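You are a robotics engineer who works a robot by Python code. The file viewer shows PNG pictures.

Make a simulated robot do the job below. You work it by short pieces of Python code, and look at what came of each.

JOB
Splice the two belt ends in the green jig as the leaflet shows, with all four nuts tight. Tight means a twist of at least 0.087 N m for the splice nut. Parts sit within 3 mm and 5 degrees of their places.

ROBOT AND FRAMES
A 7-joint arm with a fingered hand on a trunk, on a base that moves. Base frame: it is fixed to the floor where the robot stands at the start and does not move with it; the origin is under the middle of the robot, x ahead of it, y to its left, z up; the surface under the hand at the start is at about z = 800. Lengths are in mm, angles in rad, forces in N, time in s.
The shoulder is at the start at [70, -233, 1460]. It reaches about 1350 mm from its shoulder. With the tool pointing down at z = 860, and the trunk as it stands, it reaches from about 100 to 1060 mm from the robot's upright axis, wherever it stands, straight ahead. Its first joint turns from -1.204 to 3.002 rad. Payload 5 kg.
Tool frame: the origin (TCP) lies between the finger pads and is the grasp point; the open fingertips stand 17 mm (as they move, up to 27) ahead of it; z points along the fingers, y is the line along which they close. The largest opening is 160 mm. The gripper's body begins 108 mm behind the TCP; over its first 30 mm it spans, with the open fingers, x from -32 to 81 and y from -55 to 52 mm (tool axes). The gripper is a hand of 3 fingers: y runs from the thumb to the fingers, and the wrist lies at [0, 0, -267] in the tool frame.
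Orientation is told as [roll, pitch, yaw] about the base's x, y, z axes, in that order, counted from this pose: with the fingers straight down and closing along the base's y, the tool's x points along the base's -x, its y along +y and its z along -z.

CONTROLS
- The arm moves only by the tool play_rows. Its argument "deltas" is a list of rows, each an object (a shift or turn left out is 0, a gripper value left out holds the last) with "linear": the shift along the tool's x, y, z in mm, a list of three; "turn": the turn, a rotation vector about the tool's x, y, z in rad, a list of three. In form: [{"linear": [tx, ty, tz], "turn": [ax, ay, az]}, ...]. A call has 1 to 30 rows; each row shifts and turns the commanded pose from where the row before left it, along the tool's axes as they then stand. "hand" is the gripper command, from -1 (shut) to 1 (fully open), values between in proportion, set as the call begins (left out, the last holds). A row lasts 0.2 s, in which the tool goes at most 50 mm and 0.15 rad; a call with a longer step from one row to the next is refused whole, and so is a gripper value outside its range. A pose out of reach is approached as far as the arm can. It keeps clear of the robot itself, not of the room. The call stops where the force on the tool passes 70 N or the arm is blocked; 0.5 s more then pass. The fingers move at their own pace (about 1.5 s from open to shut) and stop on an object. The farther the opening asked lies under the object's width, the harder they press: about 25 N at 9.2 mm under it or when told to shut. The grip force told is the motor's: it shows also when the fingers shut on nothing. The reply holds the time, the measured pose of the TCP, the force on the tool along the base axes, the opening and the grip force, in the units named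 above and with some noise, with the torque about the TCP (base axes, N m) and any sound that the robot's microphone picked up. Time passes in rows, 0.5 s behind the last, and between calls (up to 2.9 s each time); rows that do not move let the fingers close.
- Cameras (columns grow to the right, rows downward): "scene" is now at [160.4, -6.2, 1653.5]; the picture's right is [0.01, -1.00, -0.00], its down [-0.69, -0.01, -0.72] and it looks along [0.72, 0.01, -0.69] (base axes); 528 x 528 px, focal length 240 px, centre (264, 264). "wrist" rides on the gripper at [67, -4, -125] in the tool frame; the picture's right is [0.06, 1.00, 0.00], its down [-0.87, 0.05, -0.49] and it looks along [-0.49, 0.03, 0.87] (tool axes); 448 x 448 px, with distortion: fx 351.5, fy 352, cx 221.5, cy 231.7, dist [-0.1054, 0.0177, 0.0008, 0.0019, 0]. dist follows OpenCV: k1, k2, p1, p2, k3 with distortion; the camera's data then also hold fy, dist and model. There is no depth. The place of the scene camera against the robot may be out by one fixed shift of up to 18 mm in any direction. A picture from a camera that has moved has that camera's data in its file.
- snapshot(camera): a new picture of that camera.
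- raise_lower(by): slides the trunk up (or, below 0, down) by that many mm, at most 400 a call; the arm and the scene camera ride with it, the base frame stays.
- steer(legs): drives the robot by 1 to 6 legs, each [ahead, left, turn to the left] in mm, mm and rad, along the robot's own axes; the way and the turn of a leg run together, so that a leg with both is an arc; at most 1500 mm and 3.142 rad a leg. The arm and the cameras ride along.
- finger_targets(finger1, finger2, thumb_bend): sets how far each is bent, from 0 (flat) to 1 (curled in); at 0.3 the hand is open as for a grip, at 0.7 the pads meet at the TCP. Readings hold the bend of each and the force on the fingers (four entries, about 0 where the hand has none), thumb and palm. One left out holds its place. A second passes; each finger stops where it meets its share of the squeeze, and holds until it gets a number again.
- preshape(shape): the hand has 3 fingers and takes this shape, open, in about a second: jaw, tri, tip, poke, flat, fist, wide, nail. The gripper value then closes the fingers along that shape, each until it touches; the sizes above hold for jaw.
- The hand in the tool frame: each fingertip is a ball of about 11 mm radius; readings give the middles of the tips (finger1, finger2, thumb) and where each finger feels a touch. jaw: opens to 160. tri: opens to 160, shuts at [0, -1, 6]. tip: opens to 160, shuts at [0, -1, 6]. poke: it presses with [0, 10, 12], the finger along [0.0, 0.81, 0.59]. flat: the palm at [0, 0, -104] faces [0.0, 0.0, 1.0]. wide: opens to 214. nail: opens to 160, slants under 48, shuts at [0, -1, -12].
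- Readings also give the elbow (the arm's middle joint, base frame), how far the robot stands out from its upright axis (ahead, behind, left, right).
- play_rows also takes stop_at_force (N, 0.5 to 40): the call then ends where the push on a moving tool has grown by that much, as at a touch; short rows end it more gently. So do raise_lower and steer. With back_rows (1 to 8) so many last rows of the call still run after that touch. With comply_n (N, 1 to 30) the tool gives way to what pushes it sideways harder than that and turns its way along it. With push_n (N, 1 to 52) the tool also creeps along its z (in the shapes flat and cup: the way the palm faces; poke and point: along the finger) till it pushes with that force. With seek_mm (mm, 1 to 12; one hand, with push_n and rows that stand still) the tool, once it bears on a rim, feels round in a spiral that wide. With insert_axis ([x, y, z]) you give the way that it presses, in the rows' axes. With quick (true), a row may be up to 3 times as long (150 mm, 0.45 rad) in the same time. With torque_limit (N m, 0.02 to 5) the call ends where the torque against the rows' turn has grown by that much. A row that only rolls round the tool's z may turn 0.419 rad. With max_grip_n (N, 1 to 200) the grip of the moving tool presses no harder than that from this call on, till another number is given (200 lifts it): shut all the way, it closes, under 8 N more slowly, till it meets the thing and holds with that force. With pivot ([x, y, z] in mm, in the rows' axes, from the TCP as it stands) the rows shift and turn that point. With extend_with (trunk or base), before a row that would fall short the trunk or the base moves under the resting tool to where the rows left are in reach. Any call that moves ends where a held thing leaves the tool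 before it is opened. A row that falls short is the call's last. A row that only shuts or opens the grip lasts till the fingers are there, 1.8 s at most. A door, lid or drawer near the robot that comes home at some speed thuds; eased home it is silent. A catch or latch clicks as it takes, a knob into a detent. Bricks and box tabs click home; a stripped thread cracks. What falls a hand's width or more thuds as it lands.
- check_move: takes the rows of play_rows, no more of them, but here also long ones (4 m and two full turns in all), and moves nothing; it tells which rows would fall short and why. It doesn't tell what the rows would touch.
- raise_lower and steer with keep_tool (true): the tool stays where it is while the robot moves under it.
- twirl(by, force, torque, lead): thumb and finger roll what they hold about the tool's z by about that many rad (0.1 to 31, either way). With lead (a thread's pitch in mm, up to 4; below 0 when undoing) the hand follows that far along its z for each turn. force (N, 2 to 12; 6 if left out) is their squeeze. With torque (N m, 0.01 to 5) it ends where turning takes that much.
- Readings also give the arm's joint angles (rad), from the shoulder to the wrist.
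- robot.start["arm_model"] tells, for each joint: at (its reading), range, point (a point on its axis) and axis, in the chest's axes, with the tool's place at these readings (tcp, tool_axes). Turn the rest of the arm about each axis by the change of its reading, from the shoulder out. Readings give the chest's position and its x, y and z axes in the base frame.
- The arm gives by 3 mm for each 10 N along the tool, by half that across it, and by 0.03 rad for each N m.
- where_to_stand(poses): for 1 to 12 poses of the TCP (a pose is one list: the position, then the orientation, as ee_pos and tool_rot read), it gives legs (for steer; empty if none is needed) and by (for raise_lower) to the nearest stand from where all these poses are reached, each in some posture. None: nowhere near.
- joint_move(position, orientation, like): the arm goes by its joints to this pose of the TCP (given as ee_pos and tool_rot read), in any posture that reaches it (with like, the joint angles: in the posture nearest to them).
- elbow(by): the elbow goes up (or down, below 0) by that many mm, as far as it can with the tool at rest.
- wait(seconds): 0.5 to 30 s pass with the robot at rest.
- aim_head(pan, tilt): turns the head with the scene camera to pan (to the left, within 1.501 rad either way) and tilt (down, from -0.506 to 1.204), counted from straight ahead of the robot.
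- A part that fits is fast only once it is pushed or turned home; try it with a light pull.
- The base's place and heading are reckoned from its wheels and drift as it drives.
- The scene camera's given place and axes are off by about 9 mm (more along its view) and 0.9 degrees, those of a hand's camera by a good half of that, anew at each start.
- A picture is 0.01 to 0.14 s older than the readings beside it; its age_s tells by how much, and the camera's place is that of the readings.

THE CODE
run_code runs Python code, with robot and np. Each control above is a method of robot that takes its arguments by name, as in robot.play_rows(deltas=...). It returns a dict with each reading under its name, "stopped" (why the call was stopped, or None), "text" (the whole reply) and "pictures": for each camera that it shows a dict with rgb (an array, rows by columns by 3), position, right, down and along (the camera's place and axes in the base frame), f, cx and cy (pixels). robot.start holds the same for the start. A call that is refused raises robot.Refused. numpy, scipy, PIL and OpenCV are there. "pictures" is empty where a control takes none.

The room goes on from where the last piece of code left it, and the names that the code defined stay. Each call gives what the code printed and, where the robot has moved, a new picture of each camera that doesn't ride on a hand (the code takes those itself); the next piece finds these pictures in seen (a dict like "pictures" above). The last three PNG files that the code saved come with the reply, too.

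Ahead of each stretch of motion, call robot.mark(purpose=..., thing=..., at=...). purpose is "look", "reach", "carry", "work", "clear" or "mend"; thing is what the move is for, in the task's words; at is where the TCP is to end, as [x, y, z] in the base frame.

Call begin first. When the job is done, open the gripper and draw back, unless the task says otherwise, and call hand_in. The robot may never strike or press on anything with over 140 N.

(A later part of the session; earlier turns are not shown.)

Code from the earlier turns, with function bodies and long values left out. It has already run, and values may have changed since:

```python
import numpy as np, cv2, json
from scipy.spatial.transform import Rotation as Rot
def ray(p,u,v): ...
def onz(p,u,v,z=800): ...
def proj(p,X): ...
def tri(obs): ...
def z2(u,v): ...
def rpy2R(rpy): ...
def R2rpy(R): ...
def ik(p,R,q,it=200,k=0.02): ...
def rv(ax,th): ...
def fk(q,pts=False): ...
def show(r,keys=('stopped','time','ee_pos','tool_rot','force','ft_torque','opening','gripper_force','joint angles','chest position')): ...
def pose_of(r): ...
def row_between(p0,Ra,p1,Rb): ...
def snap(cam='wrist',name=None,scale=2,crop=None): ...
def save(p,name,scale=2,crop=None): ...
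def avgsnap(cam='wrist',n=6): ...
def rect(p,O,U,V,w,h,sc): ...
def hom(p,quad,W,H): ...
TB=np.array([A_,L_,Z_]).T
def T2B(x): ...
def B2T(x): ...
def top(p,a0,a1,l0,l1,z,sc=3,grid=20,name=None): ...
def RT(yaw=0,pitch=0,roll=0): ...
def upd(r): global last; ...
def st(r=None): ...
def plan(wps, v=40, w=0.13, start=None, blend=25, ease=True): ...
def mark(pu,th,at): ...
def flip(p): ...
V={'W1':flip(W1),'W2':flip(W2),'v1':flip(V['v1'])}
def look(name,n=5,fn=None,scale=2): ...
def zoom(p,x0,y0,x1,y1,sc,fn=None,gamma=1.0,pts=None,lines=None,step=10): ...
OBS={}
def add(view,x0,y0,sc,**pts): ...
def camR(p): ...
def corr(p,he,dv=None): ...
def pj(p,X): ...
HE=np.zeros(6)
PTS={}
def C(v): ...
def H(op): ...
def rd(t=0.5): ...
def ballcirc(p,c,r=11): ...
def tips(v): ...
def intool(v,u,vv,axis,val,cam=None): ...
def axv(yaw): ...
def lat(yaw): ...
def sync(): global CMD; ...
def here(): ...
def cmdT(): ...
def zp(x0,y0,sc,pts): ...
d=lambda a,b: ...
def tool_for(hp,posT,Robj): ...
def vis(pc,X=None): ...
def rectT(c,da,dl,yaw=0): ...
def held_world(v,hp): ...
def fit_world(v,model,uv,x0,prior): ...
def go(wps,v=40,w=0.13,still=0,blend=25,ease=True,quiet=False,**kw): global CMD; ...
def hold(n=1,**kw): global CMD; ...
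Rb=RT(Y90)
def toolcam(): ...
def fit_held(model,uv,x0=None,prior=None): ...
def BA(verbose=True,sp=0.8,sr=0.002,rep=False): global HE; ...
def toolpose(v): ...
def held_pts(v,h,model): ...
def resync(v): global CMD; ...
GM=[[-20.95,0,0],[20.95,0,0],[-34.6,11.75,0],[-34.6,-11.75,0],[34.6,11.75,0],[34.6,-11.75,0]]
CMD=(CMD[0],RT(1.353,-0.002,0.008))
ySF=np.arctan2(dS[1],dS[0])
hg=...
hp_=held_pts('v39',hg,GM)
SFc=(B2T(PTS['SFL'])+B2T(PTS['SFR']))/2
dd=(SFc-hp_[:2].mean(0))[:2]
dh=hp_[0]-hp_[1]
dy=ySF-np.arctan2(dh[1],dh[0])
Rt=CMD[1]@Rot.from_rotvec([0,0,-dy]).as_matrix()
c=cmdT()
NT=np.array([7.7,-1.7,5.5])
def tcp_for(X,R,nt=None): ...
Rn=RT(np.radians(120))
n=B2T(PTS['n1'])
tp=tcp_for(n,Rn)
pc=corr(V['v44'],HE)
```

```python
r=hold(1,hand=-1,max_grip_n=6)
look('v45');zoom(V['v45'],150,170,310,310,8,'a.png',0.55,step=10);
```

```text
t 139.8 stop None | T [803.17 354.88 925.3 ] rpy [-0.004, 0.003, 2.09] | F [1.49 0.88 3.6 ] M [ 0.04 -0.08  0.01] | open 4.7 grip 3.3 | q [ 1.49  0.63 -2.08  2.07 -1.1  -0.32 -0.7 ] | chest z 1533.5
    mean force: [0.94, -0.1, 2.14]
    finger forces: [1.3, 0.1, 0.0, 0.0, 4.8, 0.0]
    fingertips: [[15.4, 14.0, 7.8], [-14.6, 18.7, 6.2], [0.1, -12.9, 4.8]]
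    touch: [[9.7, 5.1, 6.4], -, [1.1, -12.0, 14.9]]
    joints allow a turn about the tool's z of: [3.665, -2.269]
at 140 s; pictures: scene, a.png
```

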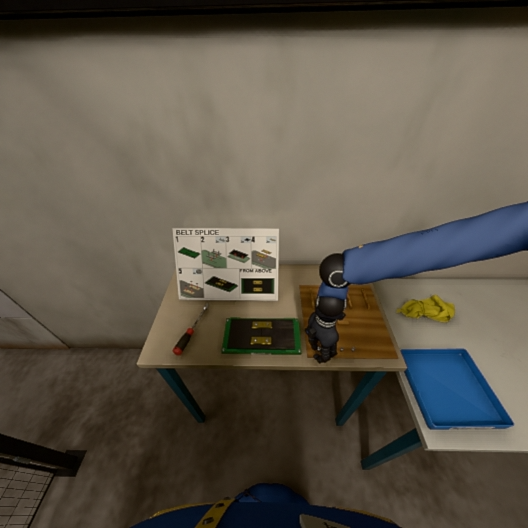

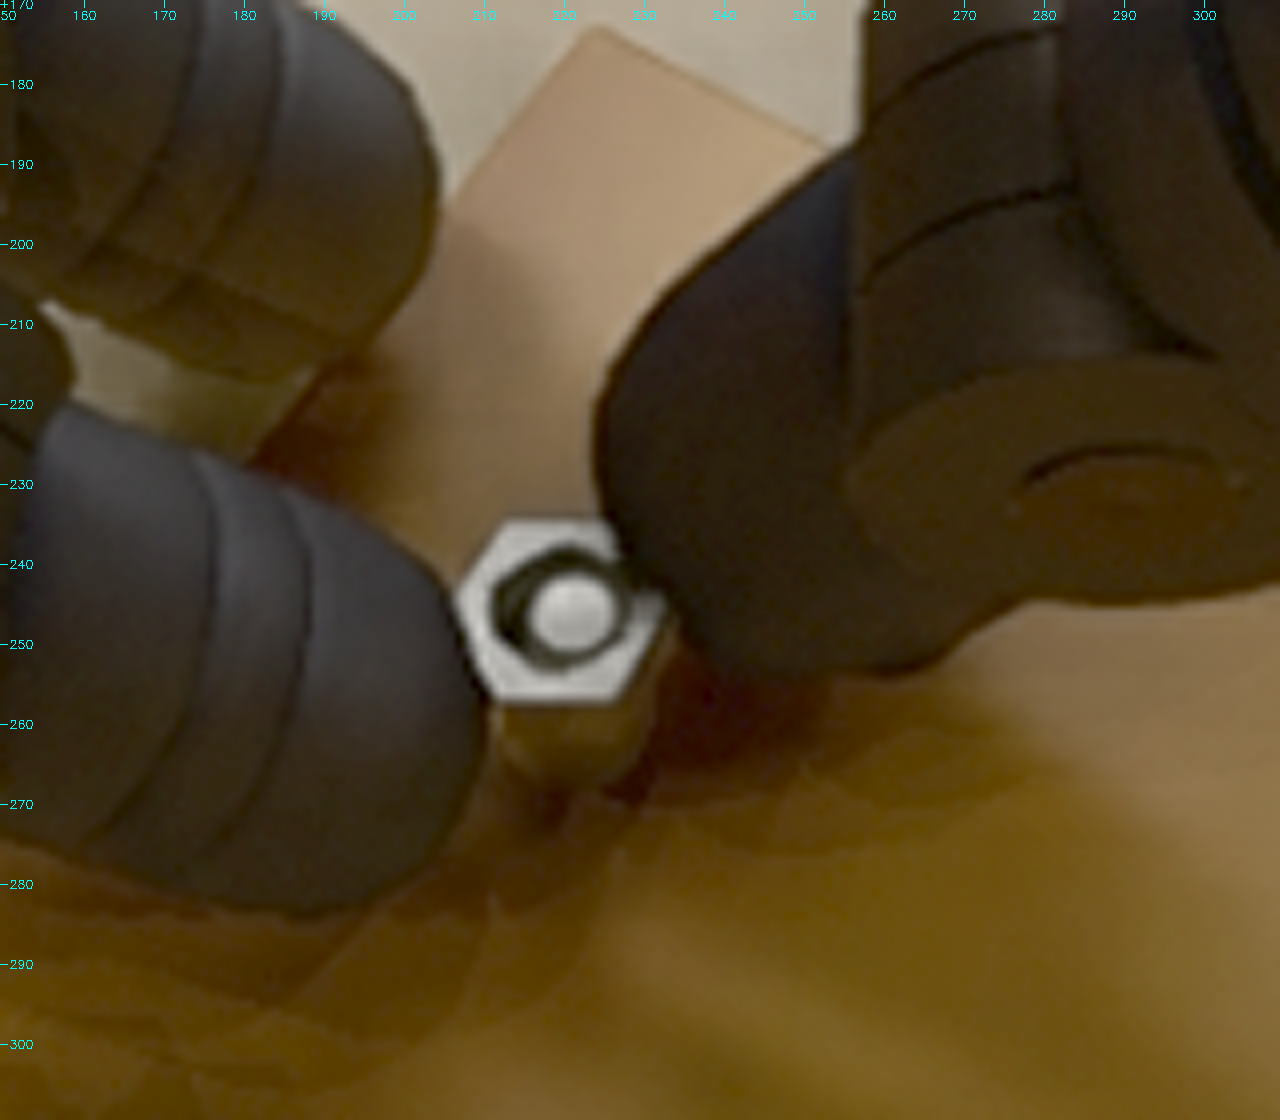

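```python
mark('carry','nut',[830,528,946])
c=cmdT()
r=go([(c+[0,0,9],Rn)],v=3,ease=False,quiet=True)
r=go([(c+[0,0,26],Rn)],v=9,still=1)
look('v46');zoom(V['v46'],150,170,310,310,8,'a.png',0.55,step=10);
```

```text
t 142.4 stop None | T [802.08 355.22 950.1 ] rpy [-0.002, 0.003, 2.09] | F [-0.63  0.83 -0.4 ] M [-0.01  0.02 -0.02] | open 2.8 grip 5.3 | q [ 1.52  0.64 -2.06  2.1  -1.13 -0.29 -0.68] | chest z 1533.4
    finger forces: [4.3, 0.0, 0.1, 0.1, 4.3, 0.0]
    fingertips: [[15.2, 13.2, 6.2], [-14.9, 11.2, 5.8], [-0.2, -11.2, 5.4]]
    touch: [[9.9, 6.2, 5.9], -, [5.9, -3.0, 5.2]]
    joints allow a turn about the tool's z of: [3.665, -2.443]
at 142 s; pictures: scene, a.png
```

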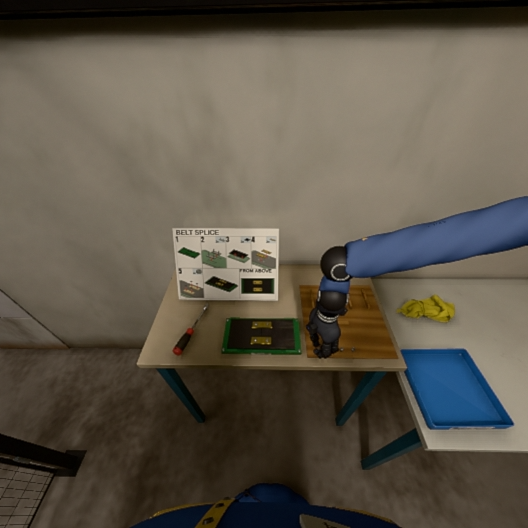

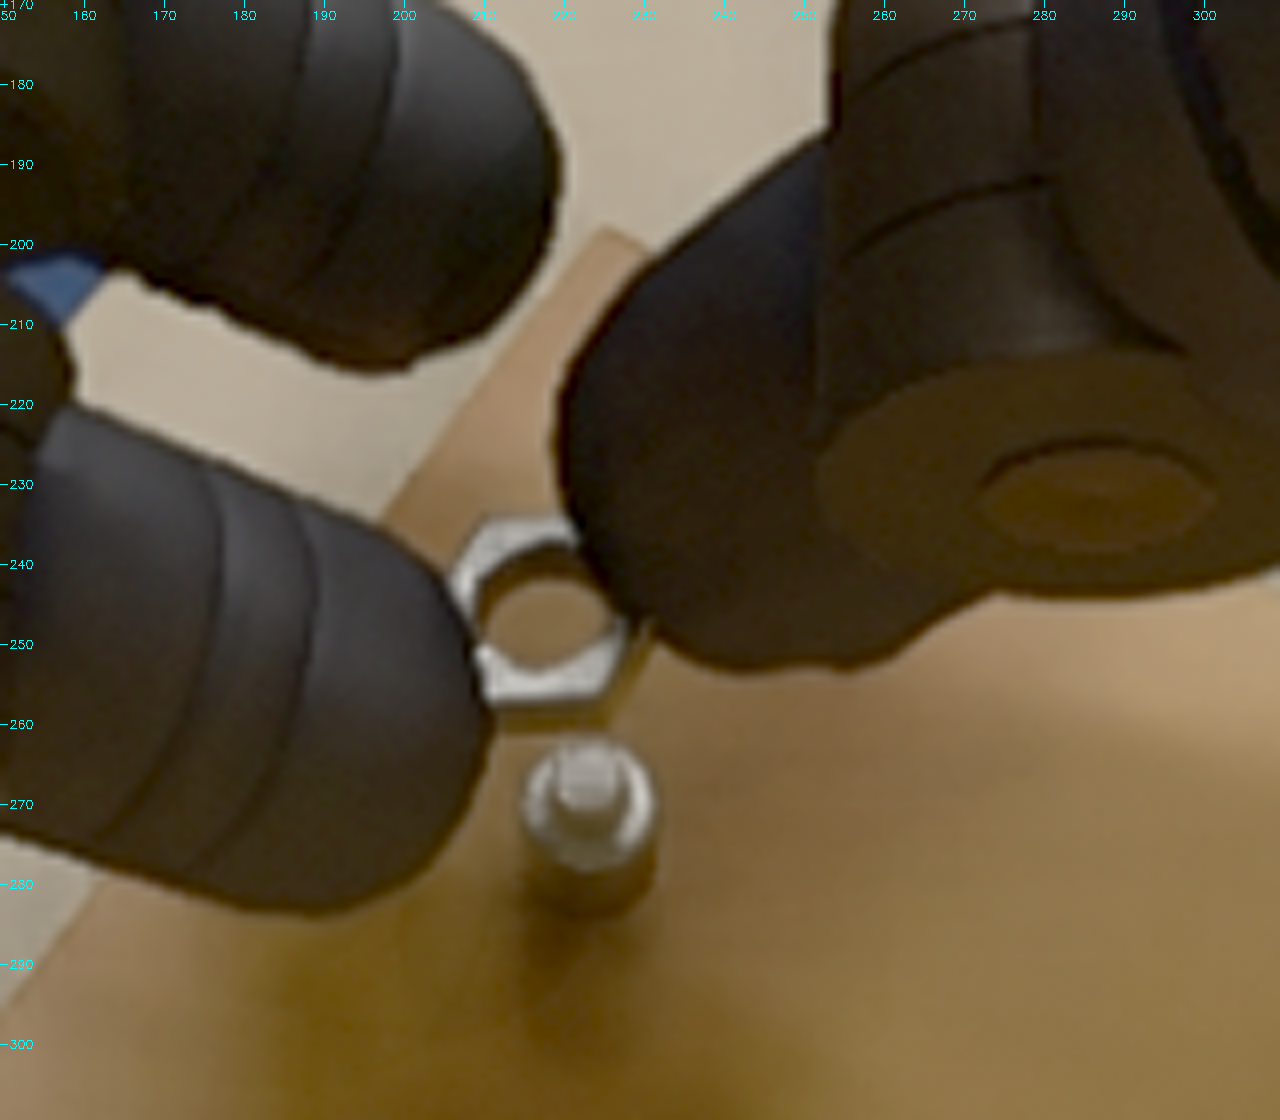

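```python
add('v44',100,130,5,n1=(619,578),n2=(311,1008),sF=(945,50),bdFL=(631,211))
BA(verbose=('n',),rep=('v44',))
hv=np.array([B2T(onz(C('v44'),*q,920.6)) for q in zp(100,130,5,[(228,1003),(280,936),(361,938),(394,1014),(345,1080),(263,1076)])]);print(hv-hv.mean(0),np.linalg.norm(hv-hv.mean(0),axis=1))
zoom(V['v37'],115,60,150,105,24,'b.png',0.6,step=5)
pc=C('v37')
for t in (0,3,4,5,6): print(t,pj(pc,[PTS['n4']+T2B([3,-5.2,0])*0+T2B([0,-6,-t]),PTS['n4']+T2B([5.2,-3,-t])]))
zoom(V['v46'],195,225,240,270,24,'a.png',0.55,step=5);
```

```text
W2 dv [-0.07 -0.68  0.63] [ 1.  -0.5  0.9] [('b2FL', [0.9, 0.1])]
v19 dv [1.11 0.   0.63] [ 0.2 -0.5 -0.1] [('pFBR', [1.1, 0.0])]
v20 dv [-0.35  0.03  0.99] [-2.2  0.8  0.1] [('eB1', [1.1, -0.1])]
v26 dv [ 0.03  0.02 -0.83] [ 1.   0.7 -1.1] [('b2FL', [-0.1, 1.7])]
v3 dv [ 0.57  0.47 -0.49] [-0.4 -0.7 -1.1] [('k2BR', [1.0, 0.1])]
v32 dv [-0.82  1.3   0.44] [ 0.5 -0.2  0.8] [('k2FR', [2.6, -0.0])]
v43 dv [-0.84  0.39  0.57] [-0.5  0.5  0.9] [('k1BR', [0.7, -1.3])]
v44 dv [-0.17  0.48  0.  ] [0.6 0.1 0.8] []
HE [1.57 0.7  0.71] [-4.95  4.43  0.77]
n1 [808.59 348.46 920.71]; n2 [808.89 308.61 920.7 ]; n3 [809.12 268.87 920.43]; n4 [809.44 229.03 920.51]
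[[-5.14 -3.11  0.  ]
 [-5.01  2.74  0.  ]
 [-0.06  5.88  0.  ]
 [ 5.14  2.87  0.  ]
 [ 5.   -2.69  0.  ]
 [ 0.07 -5.69  0.  ]] [6.   5.71 5.88 5.88 5.68 5.69]
0 [[124.87  80.8 ]
 [134.68  80.69]]
3 [[126.01  84.73]
 [135.71  84.62]]
4 [[126.39  86.01]
 [136.05  85.91]]
5 [[126.76  87.29]
 [136.38  87.19]]
6 [[127.13  88.56]
 [136.72  88.46]]
at 142 s; pictures: b.png, a.png
```

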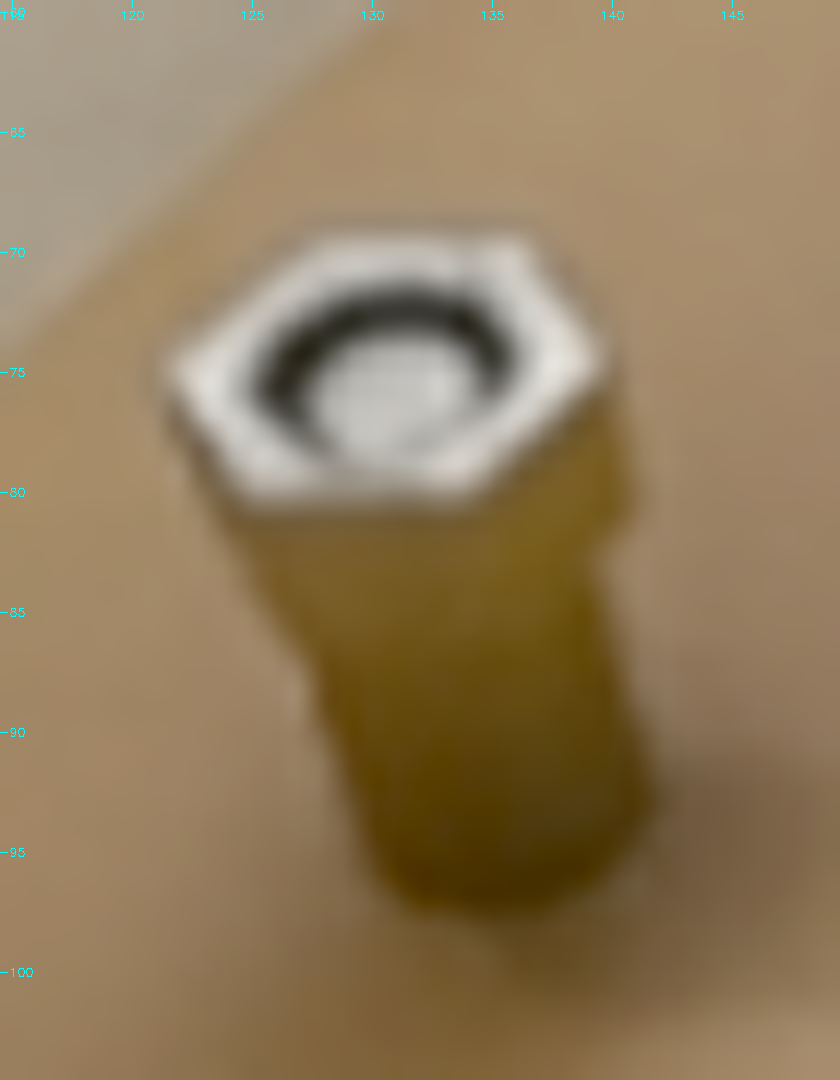

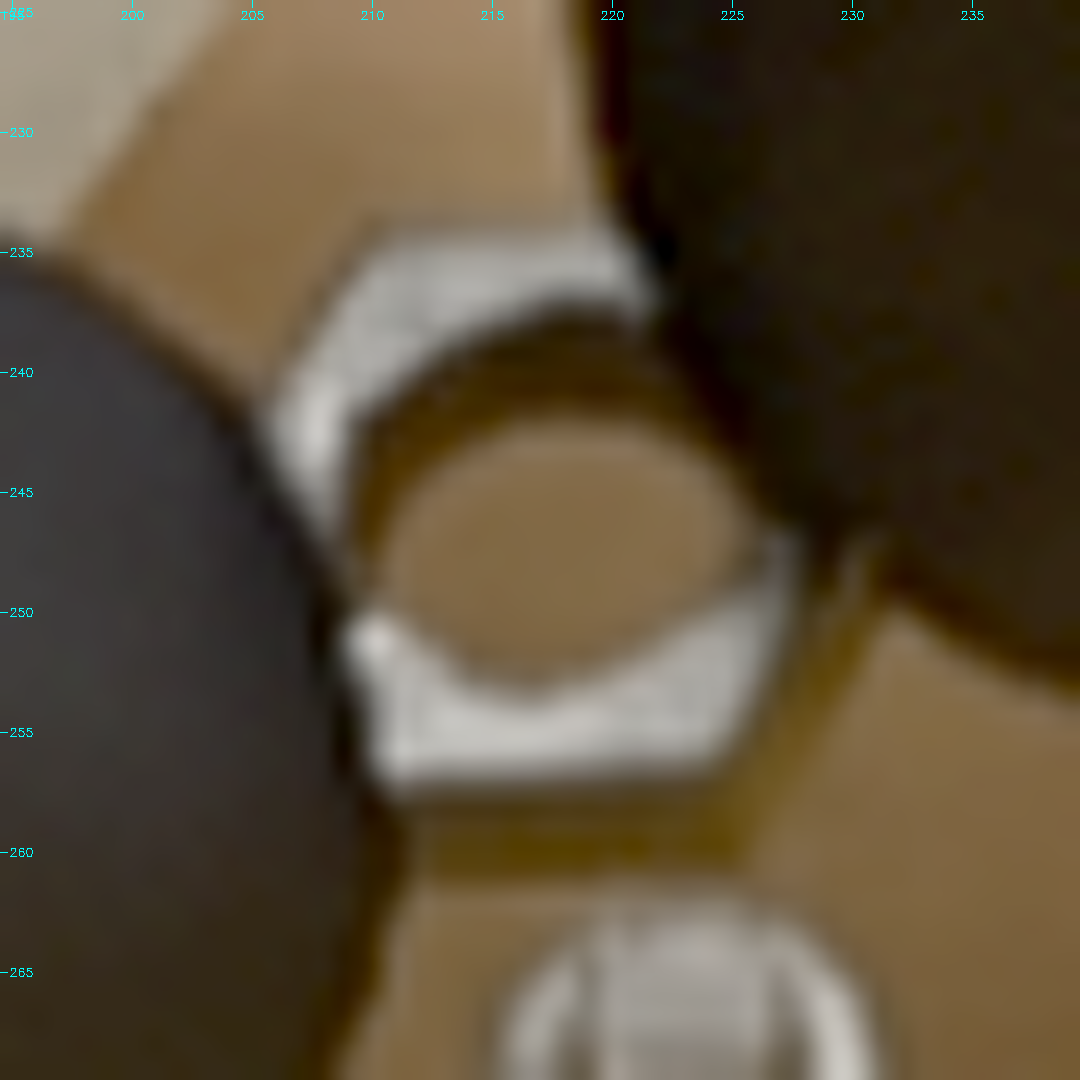

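```python
def hexv(k,z,rad=5.77): a=np.radians(90+60*k);return [rad*np.cos(a),rad*np.sin(a),z]
# k: 0 left(+y), 1 far-left, 2 far-right, 3 right, 4 near-right, 5 near-left ; z=-2.5 top
def nut_lines(h,cam=None,M=None):
    cam=cam or toolcam();Rr=Rot.from_rotvec(h[3:]);t=np.linspace(0,2*np.pi,25)
    L=[[hexv(k,z) for k in range(7)] for z in(-2.5,2.5)]+[np.stack([3.1*np.cos(t),3.1*np.sin(t),z+0*t],1) for z in(-2.5,2.5)]
    return [pj(cam,Rr.apply(l)+h[:3]) for l in L]
hn=fit_held([hexv(1,-2.5),hexv(5,-2.5),hexv(4,-2.5),hexv(4,2.5),hexv(5,2.5),[0,0,-2.5],[0,0,2.5]],[(210.3,234.2),(210.2,257.3),(224.3,256.4),(225.4,260.9),(211.6,261.5),(217.3,245.2),(219,249.8)],x0=[7.7,1,6.3,0,0,0],prior=[3,3,0.7,.3,.3,.3])
zoom(V['v46'],195,225,240,270,24,'a.png',0.55,step=5,lines=nut_lines(hn));
zoom(V['v45'],195,225,240,270,24,'b.png',0.55,step=5);
```

```text
held [8.71 0.79 6.95] [0.1053, -0.0289, -0.062] res [-0.03 -0.23 -0.34 -0.11  0.21  0.19  0.41  0.14  0.02  0.1  -0.04 -0.12 -0.23  0.01]
at 142 s; pictures: a.png, b.png
```

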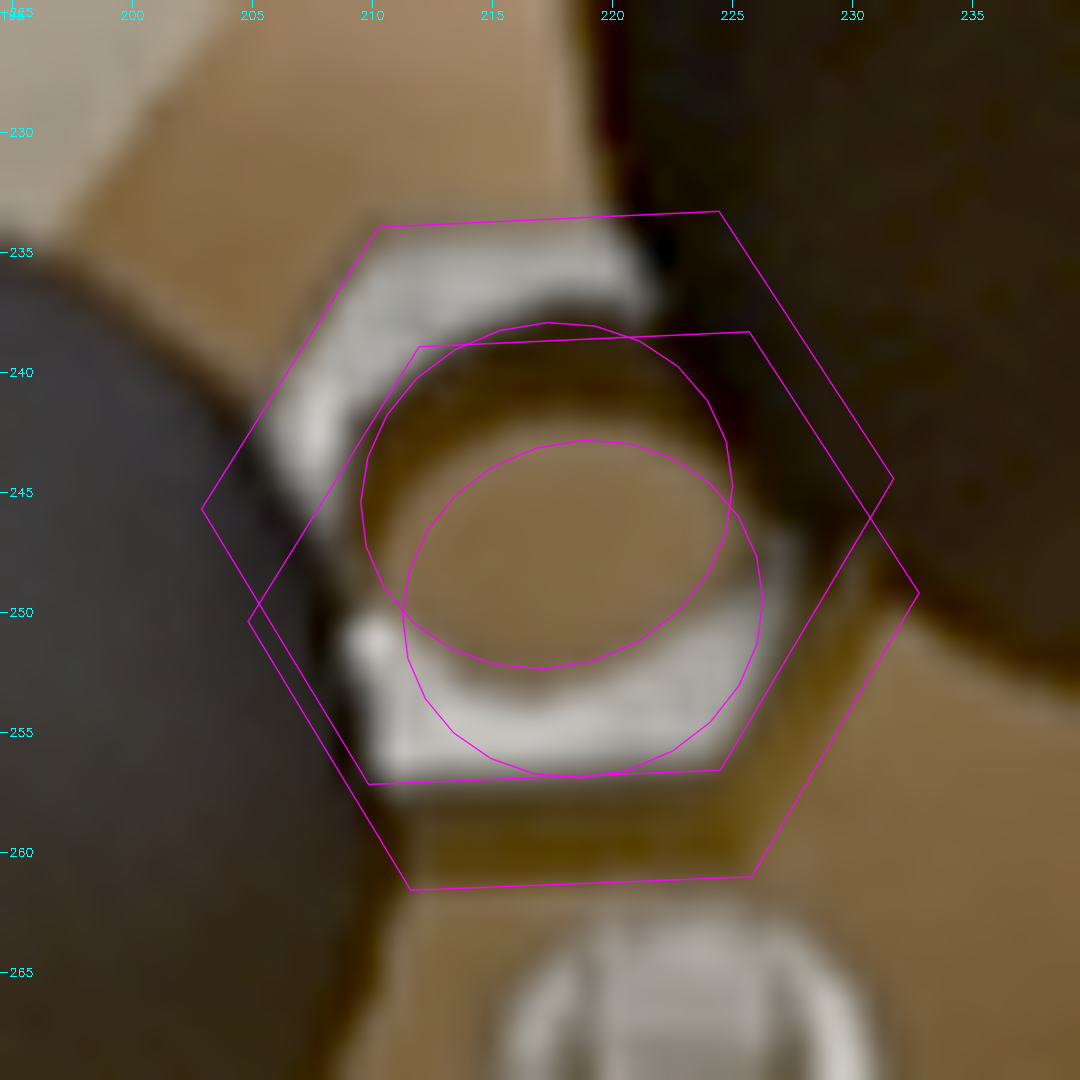

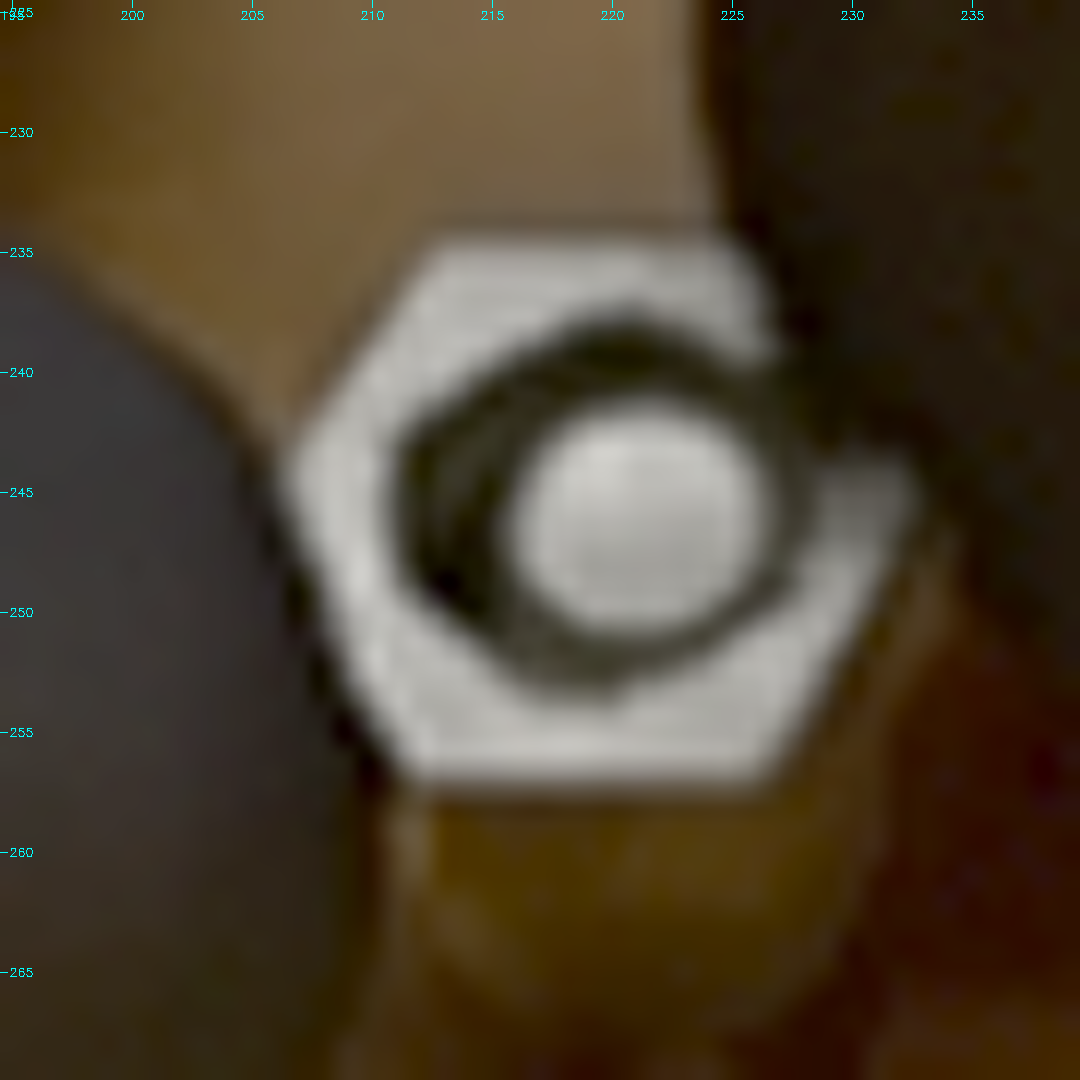

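```python
def pose_for_nut(X,yaw,h):
    Rt=RT(yaw)@Rot.from_rotvec([h[3],h[4],0]).as_matrix().T
    return B2T(T2B(X)-Rt@h[:3]),Rt
SFR=B2T(PTS['SFR'])
tp,Rt=pose_for_nut(SFR+[0,0,2.5+6],np.radians(258),hn);print(tp,R2rpy(TB.T@Rt))
c=cmdT()
wps=[([c[0]+3,c[1]+15,975],RT(np.radians(130))),(tp+[0,-30,26],RT(np.radians(235))),(tp+[0,0,12],Rt),(tp,Rt)]
print(robot.check_move(deltas=plan(wps,30,0.14,start=CMD,blend=10))['text'])
r=go(wps,v=30,w=0.14,blend=10,still=1,max_grip_n=7)
look('v47');pc=corr(V['v47'],HE);zoom(V['v47'],0,0,448,448,3,'a.png',0.6,pts=vis(pc),step=20);zoom(V['v47'],190,220,250,285,16,'b.png',0.6,step=5);
```

```text
[826.87 519.58 952.75] [ 0.11  0.03 -1.78]
every row is in reach
fingertips at the last pose, as now bent (base frame): [[976.0, 201.0, 948.0], [958.0, 177.0, 947.0], [948.0, 201.0, 945.0]]
t 146.8 stop None | T [825.71 519.26 951.3 ] rpy [0.108, 0.029, -1.784] | F [-0.03 -0.76 -0.6 ] M [0.   0.   0.01] | open 2.3 grip 6.8 | q [ 1.64  0.25 -2.19  2.02 -1.   -0.3  -2.8 ] | chest z 1530.9
    finger forces: [6.6, 0.0, 0.0, 0.1, 6.5, 0.0]
    fingertips: [[14.8, 11.9, 5.2], [-15.4, 10.2, 5.3], [-0.2, -11.2, 5.4]]
    touch: [[10.6, 6.4, 6.5], -, [5.1, -2.9, 4.9]]
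    joints allow a turn about the tool's z of: [5.934, -0.175]
at 147 s; pictures: scene, a.png, b.png
```

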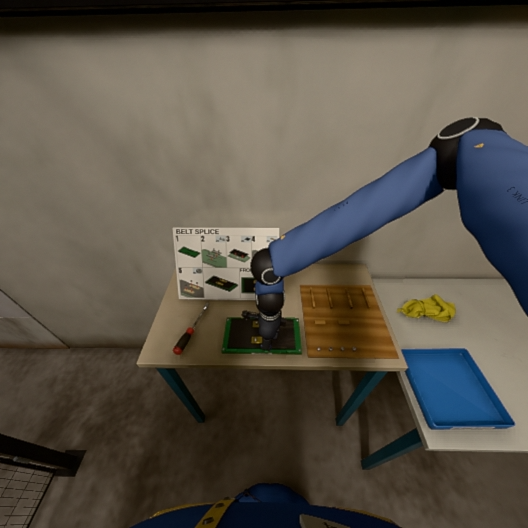

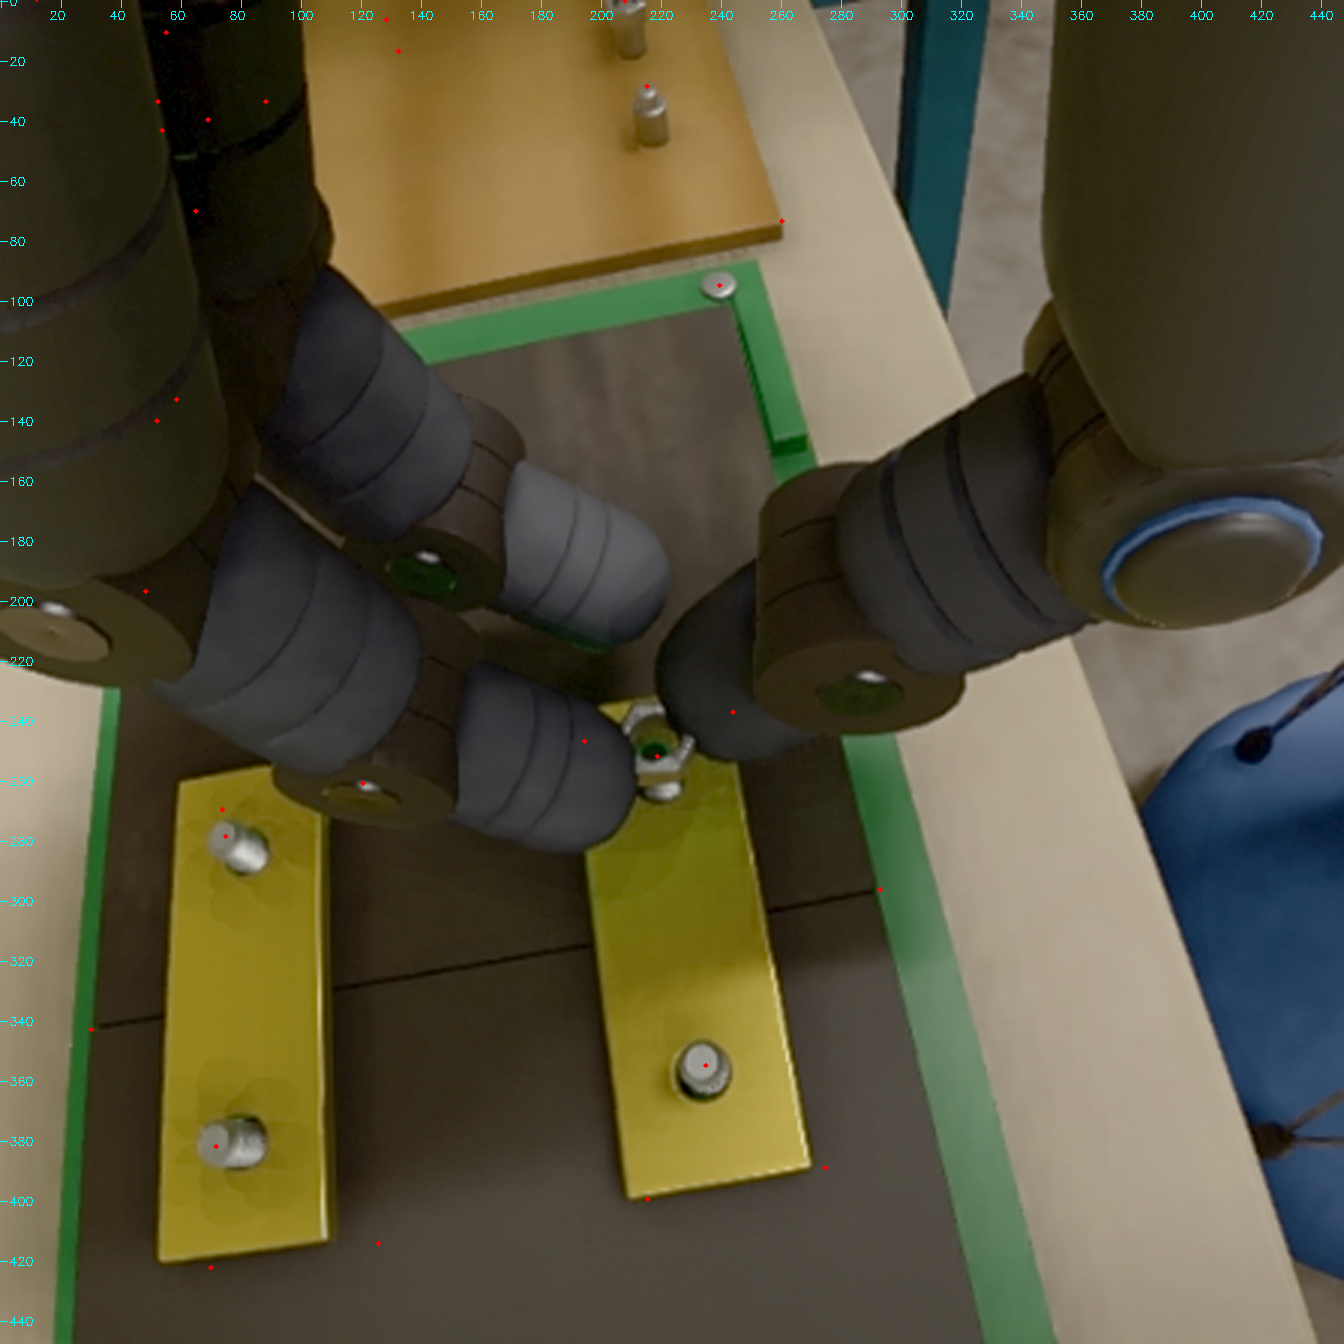

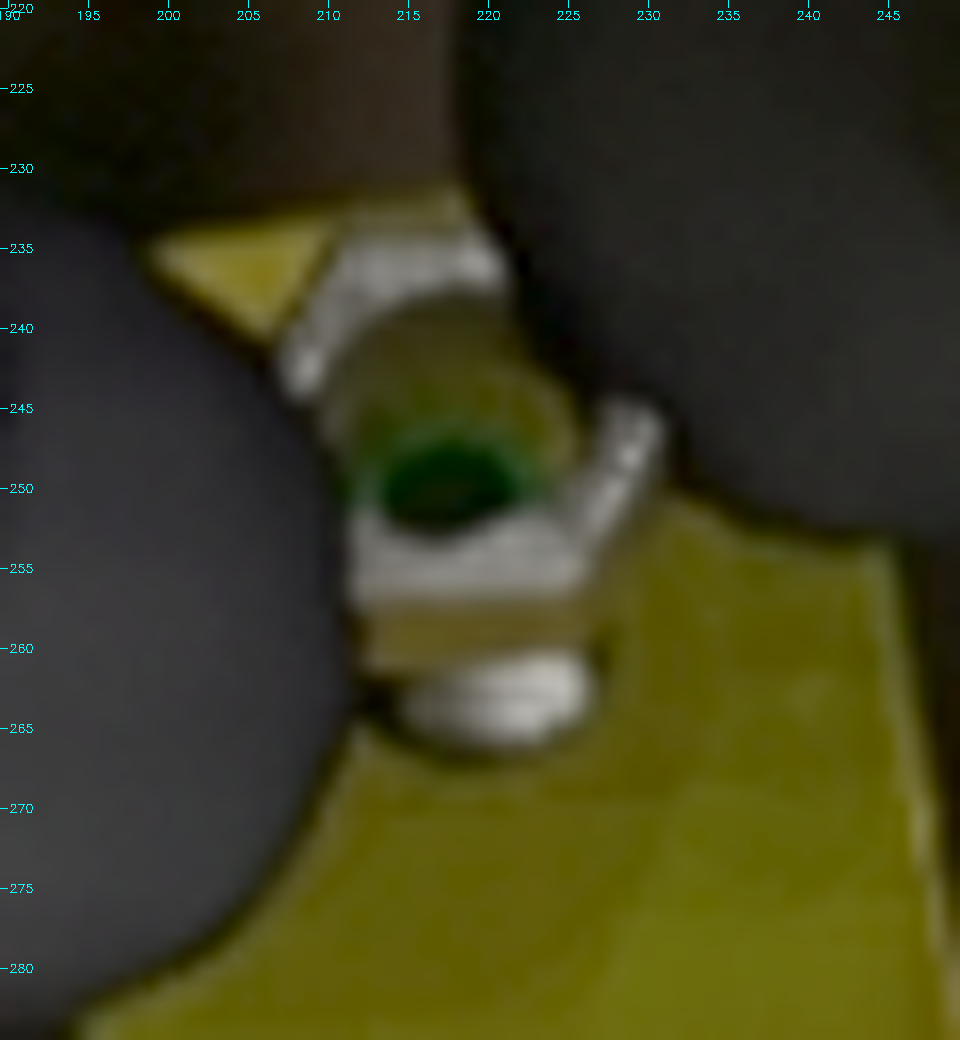

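```python
add('v47',0,0,3,SFL=(702,1059),SBL=(214,1142),SBR=(223,834),sF=(718,284),B1F=(876,888),B1B=(97,1024))
BA(verbose=('S',),rep=('v47',))
hn=fit_held([hexv(1,-2.5),hexv(5,-2.5),hexv(4,-2.5),hexv(4,2.5),hexv(5,2.5),hexv(3,-2.5),[0,0,-2.5]],[(211.3,234.2),(211.0,257.2),(225.3,256.5),(226.5,260.5),(212.5,261.3),(232.3,244.7),(218.2,245.3)],x0=hn,prior=[3,3,0.5,.1,.1,.3])
hp_=held_pts('v47',hn,[[0,0,-2.5],[0,0,2.5]]);print(hp_,B2T(PTS['SFR']),cmdT(),B2T(toolpose('v47')[0]))
c_=C('v47');t=np.linspace(0,2*np.pi,25)
def circ(X,rad): return pj(c_,np.array(X)+np.stack([rad*np.cos(t),rad*np.sin(t),0*t],1))
zoom(V['v47'],190,220,250,285,16,'b.png',0.6,step=5,lines=nut_lines(hn)+[circ(PTS['SFR'],2.2),circ(PTS['SFR']-[0,0,9.5],3)]);
```

```text
W2 dv [-0.02 -0.67  0.59] [ 1.  -0.7  0.7] [('b2FL', [0.9, 0.1])]
v19 dv [ 1.12 -0.02  0.64] [ 0.1 -0.5 -0.1] [('pFBR', [1.1, 0.0])]
v20 dv [-0.33  0.06  0.99] [-2.3  0.8  0.1] [('eB1', [1.1, -0.1])]
v26 dv [ 0.05 -0.06 -0.86] [ 1.   0.7 -1.1] [('b2FL', [-0.1, 1.6])]
v3 dv [ 0.6   0.49 -0.5 ] [-0.5 -0.8 -1.1] [('k2BR', [1.0, 0.1])]
v32 dv [-0.84  1.32  0.47] [ 0.6 -0.2  0.8] [('k2FR', [2.6, -0.0])]
v43 dv [-0.86  0.4   0.6 ] [-0.4  0.5  0.9] [('k1BR', [0.7, -1.3])]
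v47 dv [-0.31  0.33  0.32] [ 0.5 -0.2  0.7] [('B1B', [-2.0, 0.3])]
HE [1.66 0.73 0.74] [-5.19  4.15  0.99]
SBL [894.28 570.39 937.41]; SBR [894.05 528.15 937.71]; SFL [830.33 569.85 937.91]; SFR [830.27 527.89 937.68]
held [8.49 0.42 7.41] [0.1036, -0.0537, -0.0619] res [-0.19 -0.31 -0.21  0.07  0.08  0.2   0.14  0.33  0.    0.07  0.25 -0.21 -0.08 -0.19]
[[829.11 529.47 947.  ]
 [829.12 529.32 942.01]] [830.27 527.89 937.68] [826.87 519.58 952.75] [826.09 521.16 951.58]
at 147 s; pictures: b.png
```

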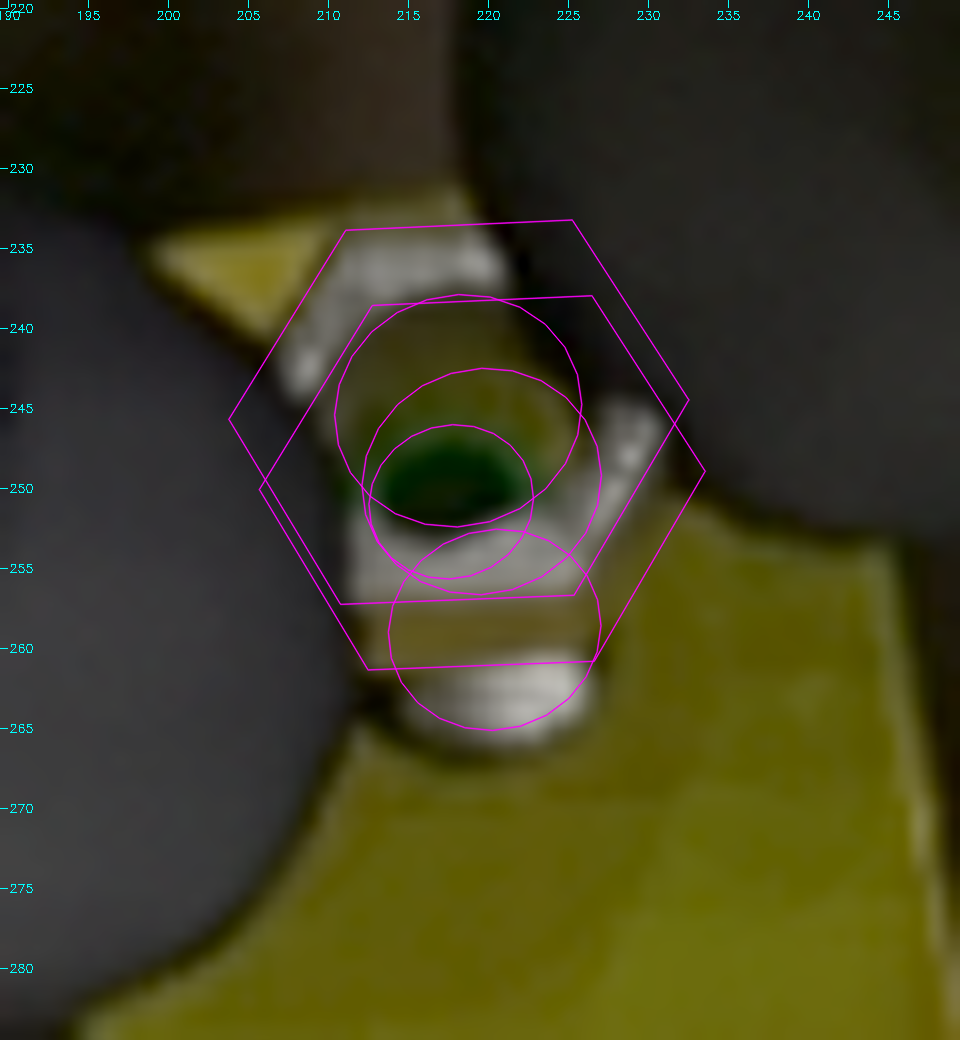

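```python
c=cmdT()+[1.15,-1.45,0];Rt=CMD[1]
r=go([(c+[0,0,-1],Rt),(c+[0,0,-9],Rt)],v=1.0,blend=0.3,ease=False,stop_at_force=2)
look('v48');pc=corr(V['v48'],HE);zoom(V['v48'],0,150,330,448,4,'a.png',0.6,pts=vis(pc),step=20);zoom(V['v48'],190,220,250,285,16,'b.png',0.6,step=5);print(cmdT())
```

```text
t 148.8 stop stopped in row 7: the force on the tool changed by as much as was asked; the commanded pose now lies on the row's line, as far along as the tool got | T [827.96 518.4  949.  ] rpy [0.108, 0.031, -1.784] | F [-0.82  0.76  0.  ] M [ 0.01 -0.01  0.02] | open 2.4 grip 7.1 | q [ 1.64  0.25 -2.19  2.02 -1.   -0.3  -2.8 ] | chest z 1530.9
    finger forces: [6.1, 0.1, 0.0, 0.0, 6.5, 0.0]
    fingertips: [[14.8, 11.9, 5.2], [-15.4, 10.2, 5.3], [-0.2, -11.2, 5.4]]
    touch: [[11.7, 6.6, 5.9], -, [6.2, -2.9, 5.9]]
    joints allow a turn about the tool's z of: [5.934, -0.349]
    stopped in row 7: the force on the tool changed by as much as was asked; the commanded pose now lies on the row's line, as far along as the tool got
[828.02 518.13 949.  ]
at 149 s; pictures: scene, a.png, b.png
```

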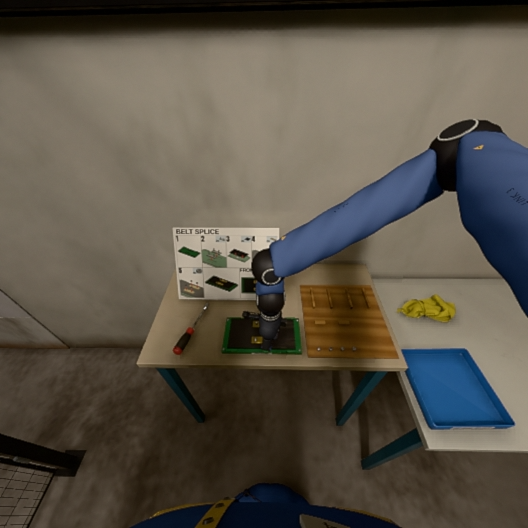

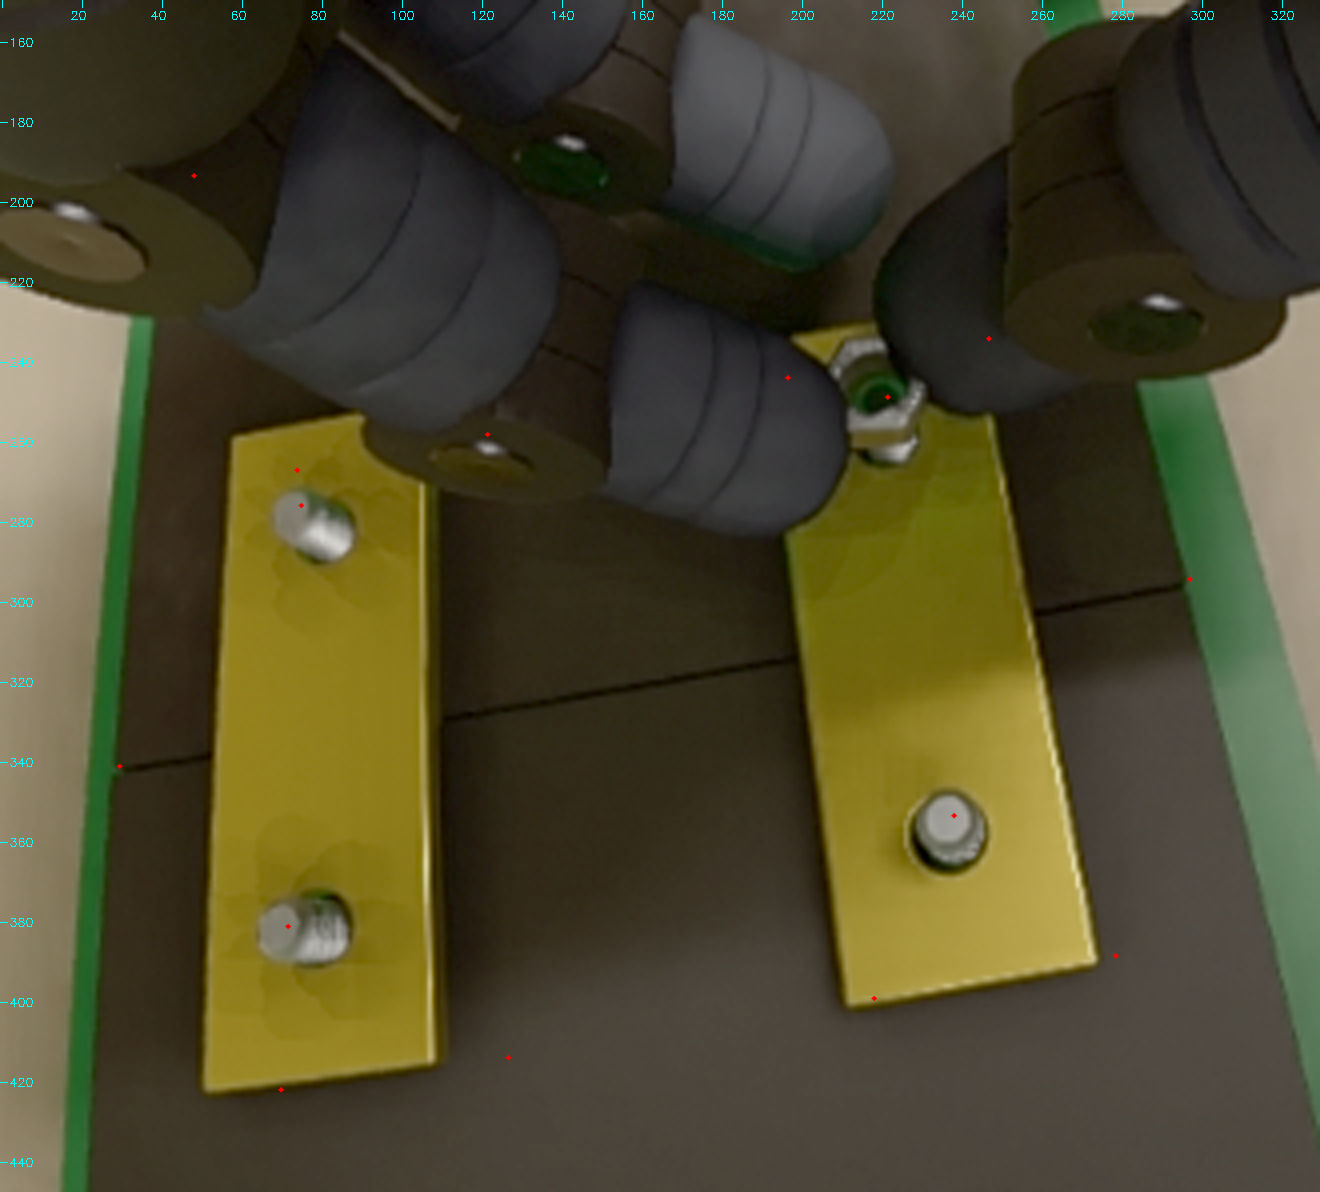

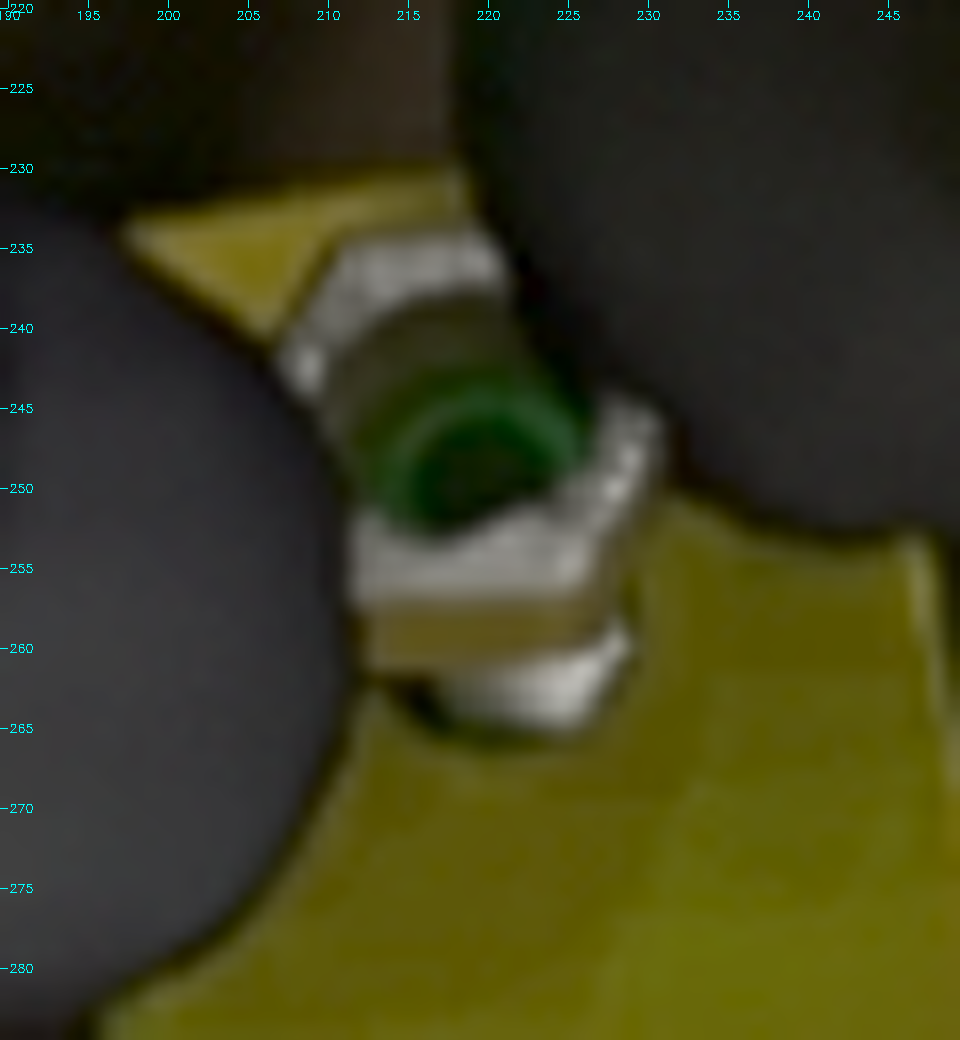

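```python
def turn(ang,piv,step=0.14,lead=0.0,still=0,quiet=False,**kw):
    # turn clockwise (seen from above) about the vertical through piv (tool frame)
    global CMD
    p,R=CMD;axis=R.T@np.array([0,0,-1.]);n=int(np.ceil(abs(ang)/step));piv=np.array(piv,float)
    rows=[{'linear':[float(x) for x in axis*lead*ang/n/(2*np.pi)],'turn':[float(x) for x in axis*ang/n]}]*n+[{'linear':[0,0,0]}]*still
    assert len(rows)<=30
    r=upd(robot.play_rows(deltas=rows,pivot=[float(x) for x in piv],**kw))
    m,Rm=pose_of(r);a=ang
    if r['stopped']:
        d=Rot.from_matrix(Rm@R.T).as_rotvec()[2]*-1;a=(d+np.pi-ang/2)%(2*np.pi)-np.pi+ang/2
    R1=Rot.from_rotvec([0,0,-a]).as_matrix()@R;p1=p+R@piv-R1@piv-np.array([0,0,lead*a/(2*np.pi)])
    if 'push_n' in kw: p1[2]=m[2]
    CMD=(p1,R1)
    if not quiet: st(r)
    return r
def yawnow(): return np.degrees(R2rpy(TB.T@CMD[1])[2])
mark('work','nut',cmdT())
r=turn(np.radians(60),hn[:3],step=0.12,push_n=3,still=2)
look('v49');pc=corr(V['v49'],HE);zoom(V['v49'],100,150,430,448,4,'a.png',0.6,pts=vis(pc),step=20);zoom(V['v49'],190,220,250,285,16,'b.png',0.6,step=5);print(cmdT())
```

```text
t 151.2 stop None | T [816.54 523.18 945.5 ] rpy [0.11, 0.018, -2.822] | F [-16.6   -4.43   5.1 ] M [-0.15  0.26  0.25] | open 2.6 grip 6.8 | q [ 1.55  0.22 -2.08  1.95 -1.21 -0.24 -1.75] | chest z 1530.1
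    mean force: [-16.87, 1.65, 3.46]
    finger forces: [12.7, 0.1, 0.1, 0.0, 24.8, 0.1]
    fingertips: [[14.8, 11.9, 5.2], [-15.4, 10.2, 5.3], [-0.2, -11.2, 5.4]]
    touch: [[10.3, 7.4, 12.4], -, [6.1, -10.7, 15.0]]
    joints allow a turn about the tool's z of: [4.712, -1.396]
[822.35 524.83 945.5 ]
at 151 s; pictures: scene, a.png, b.png
```

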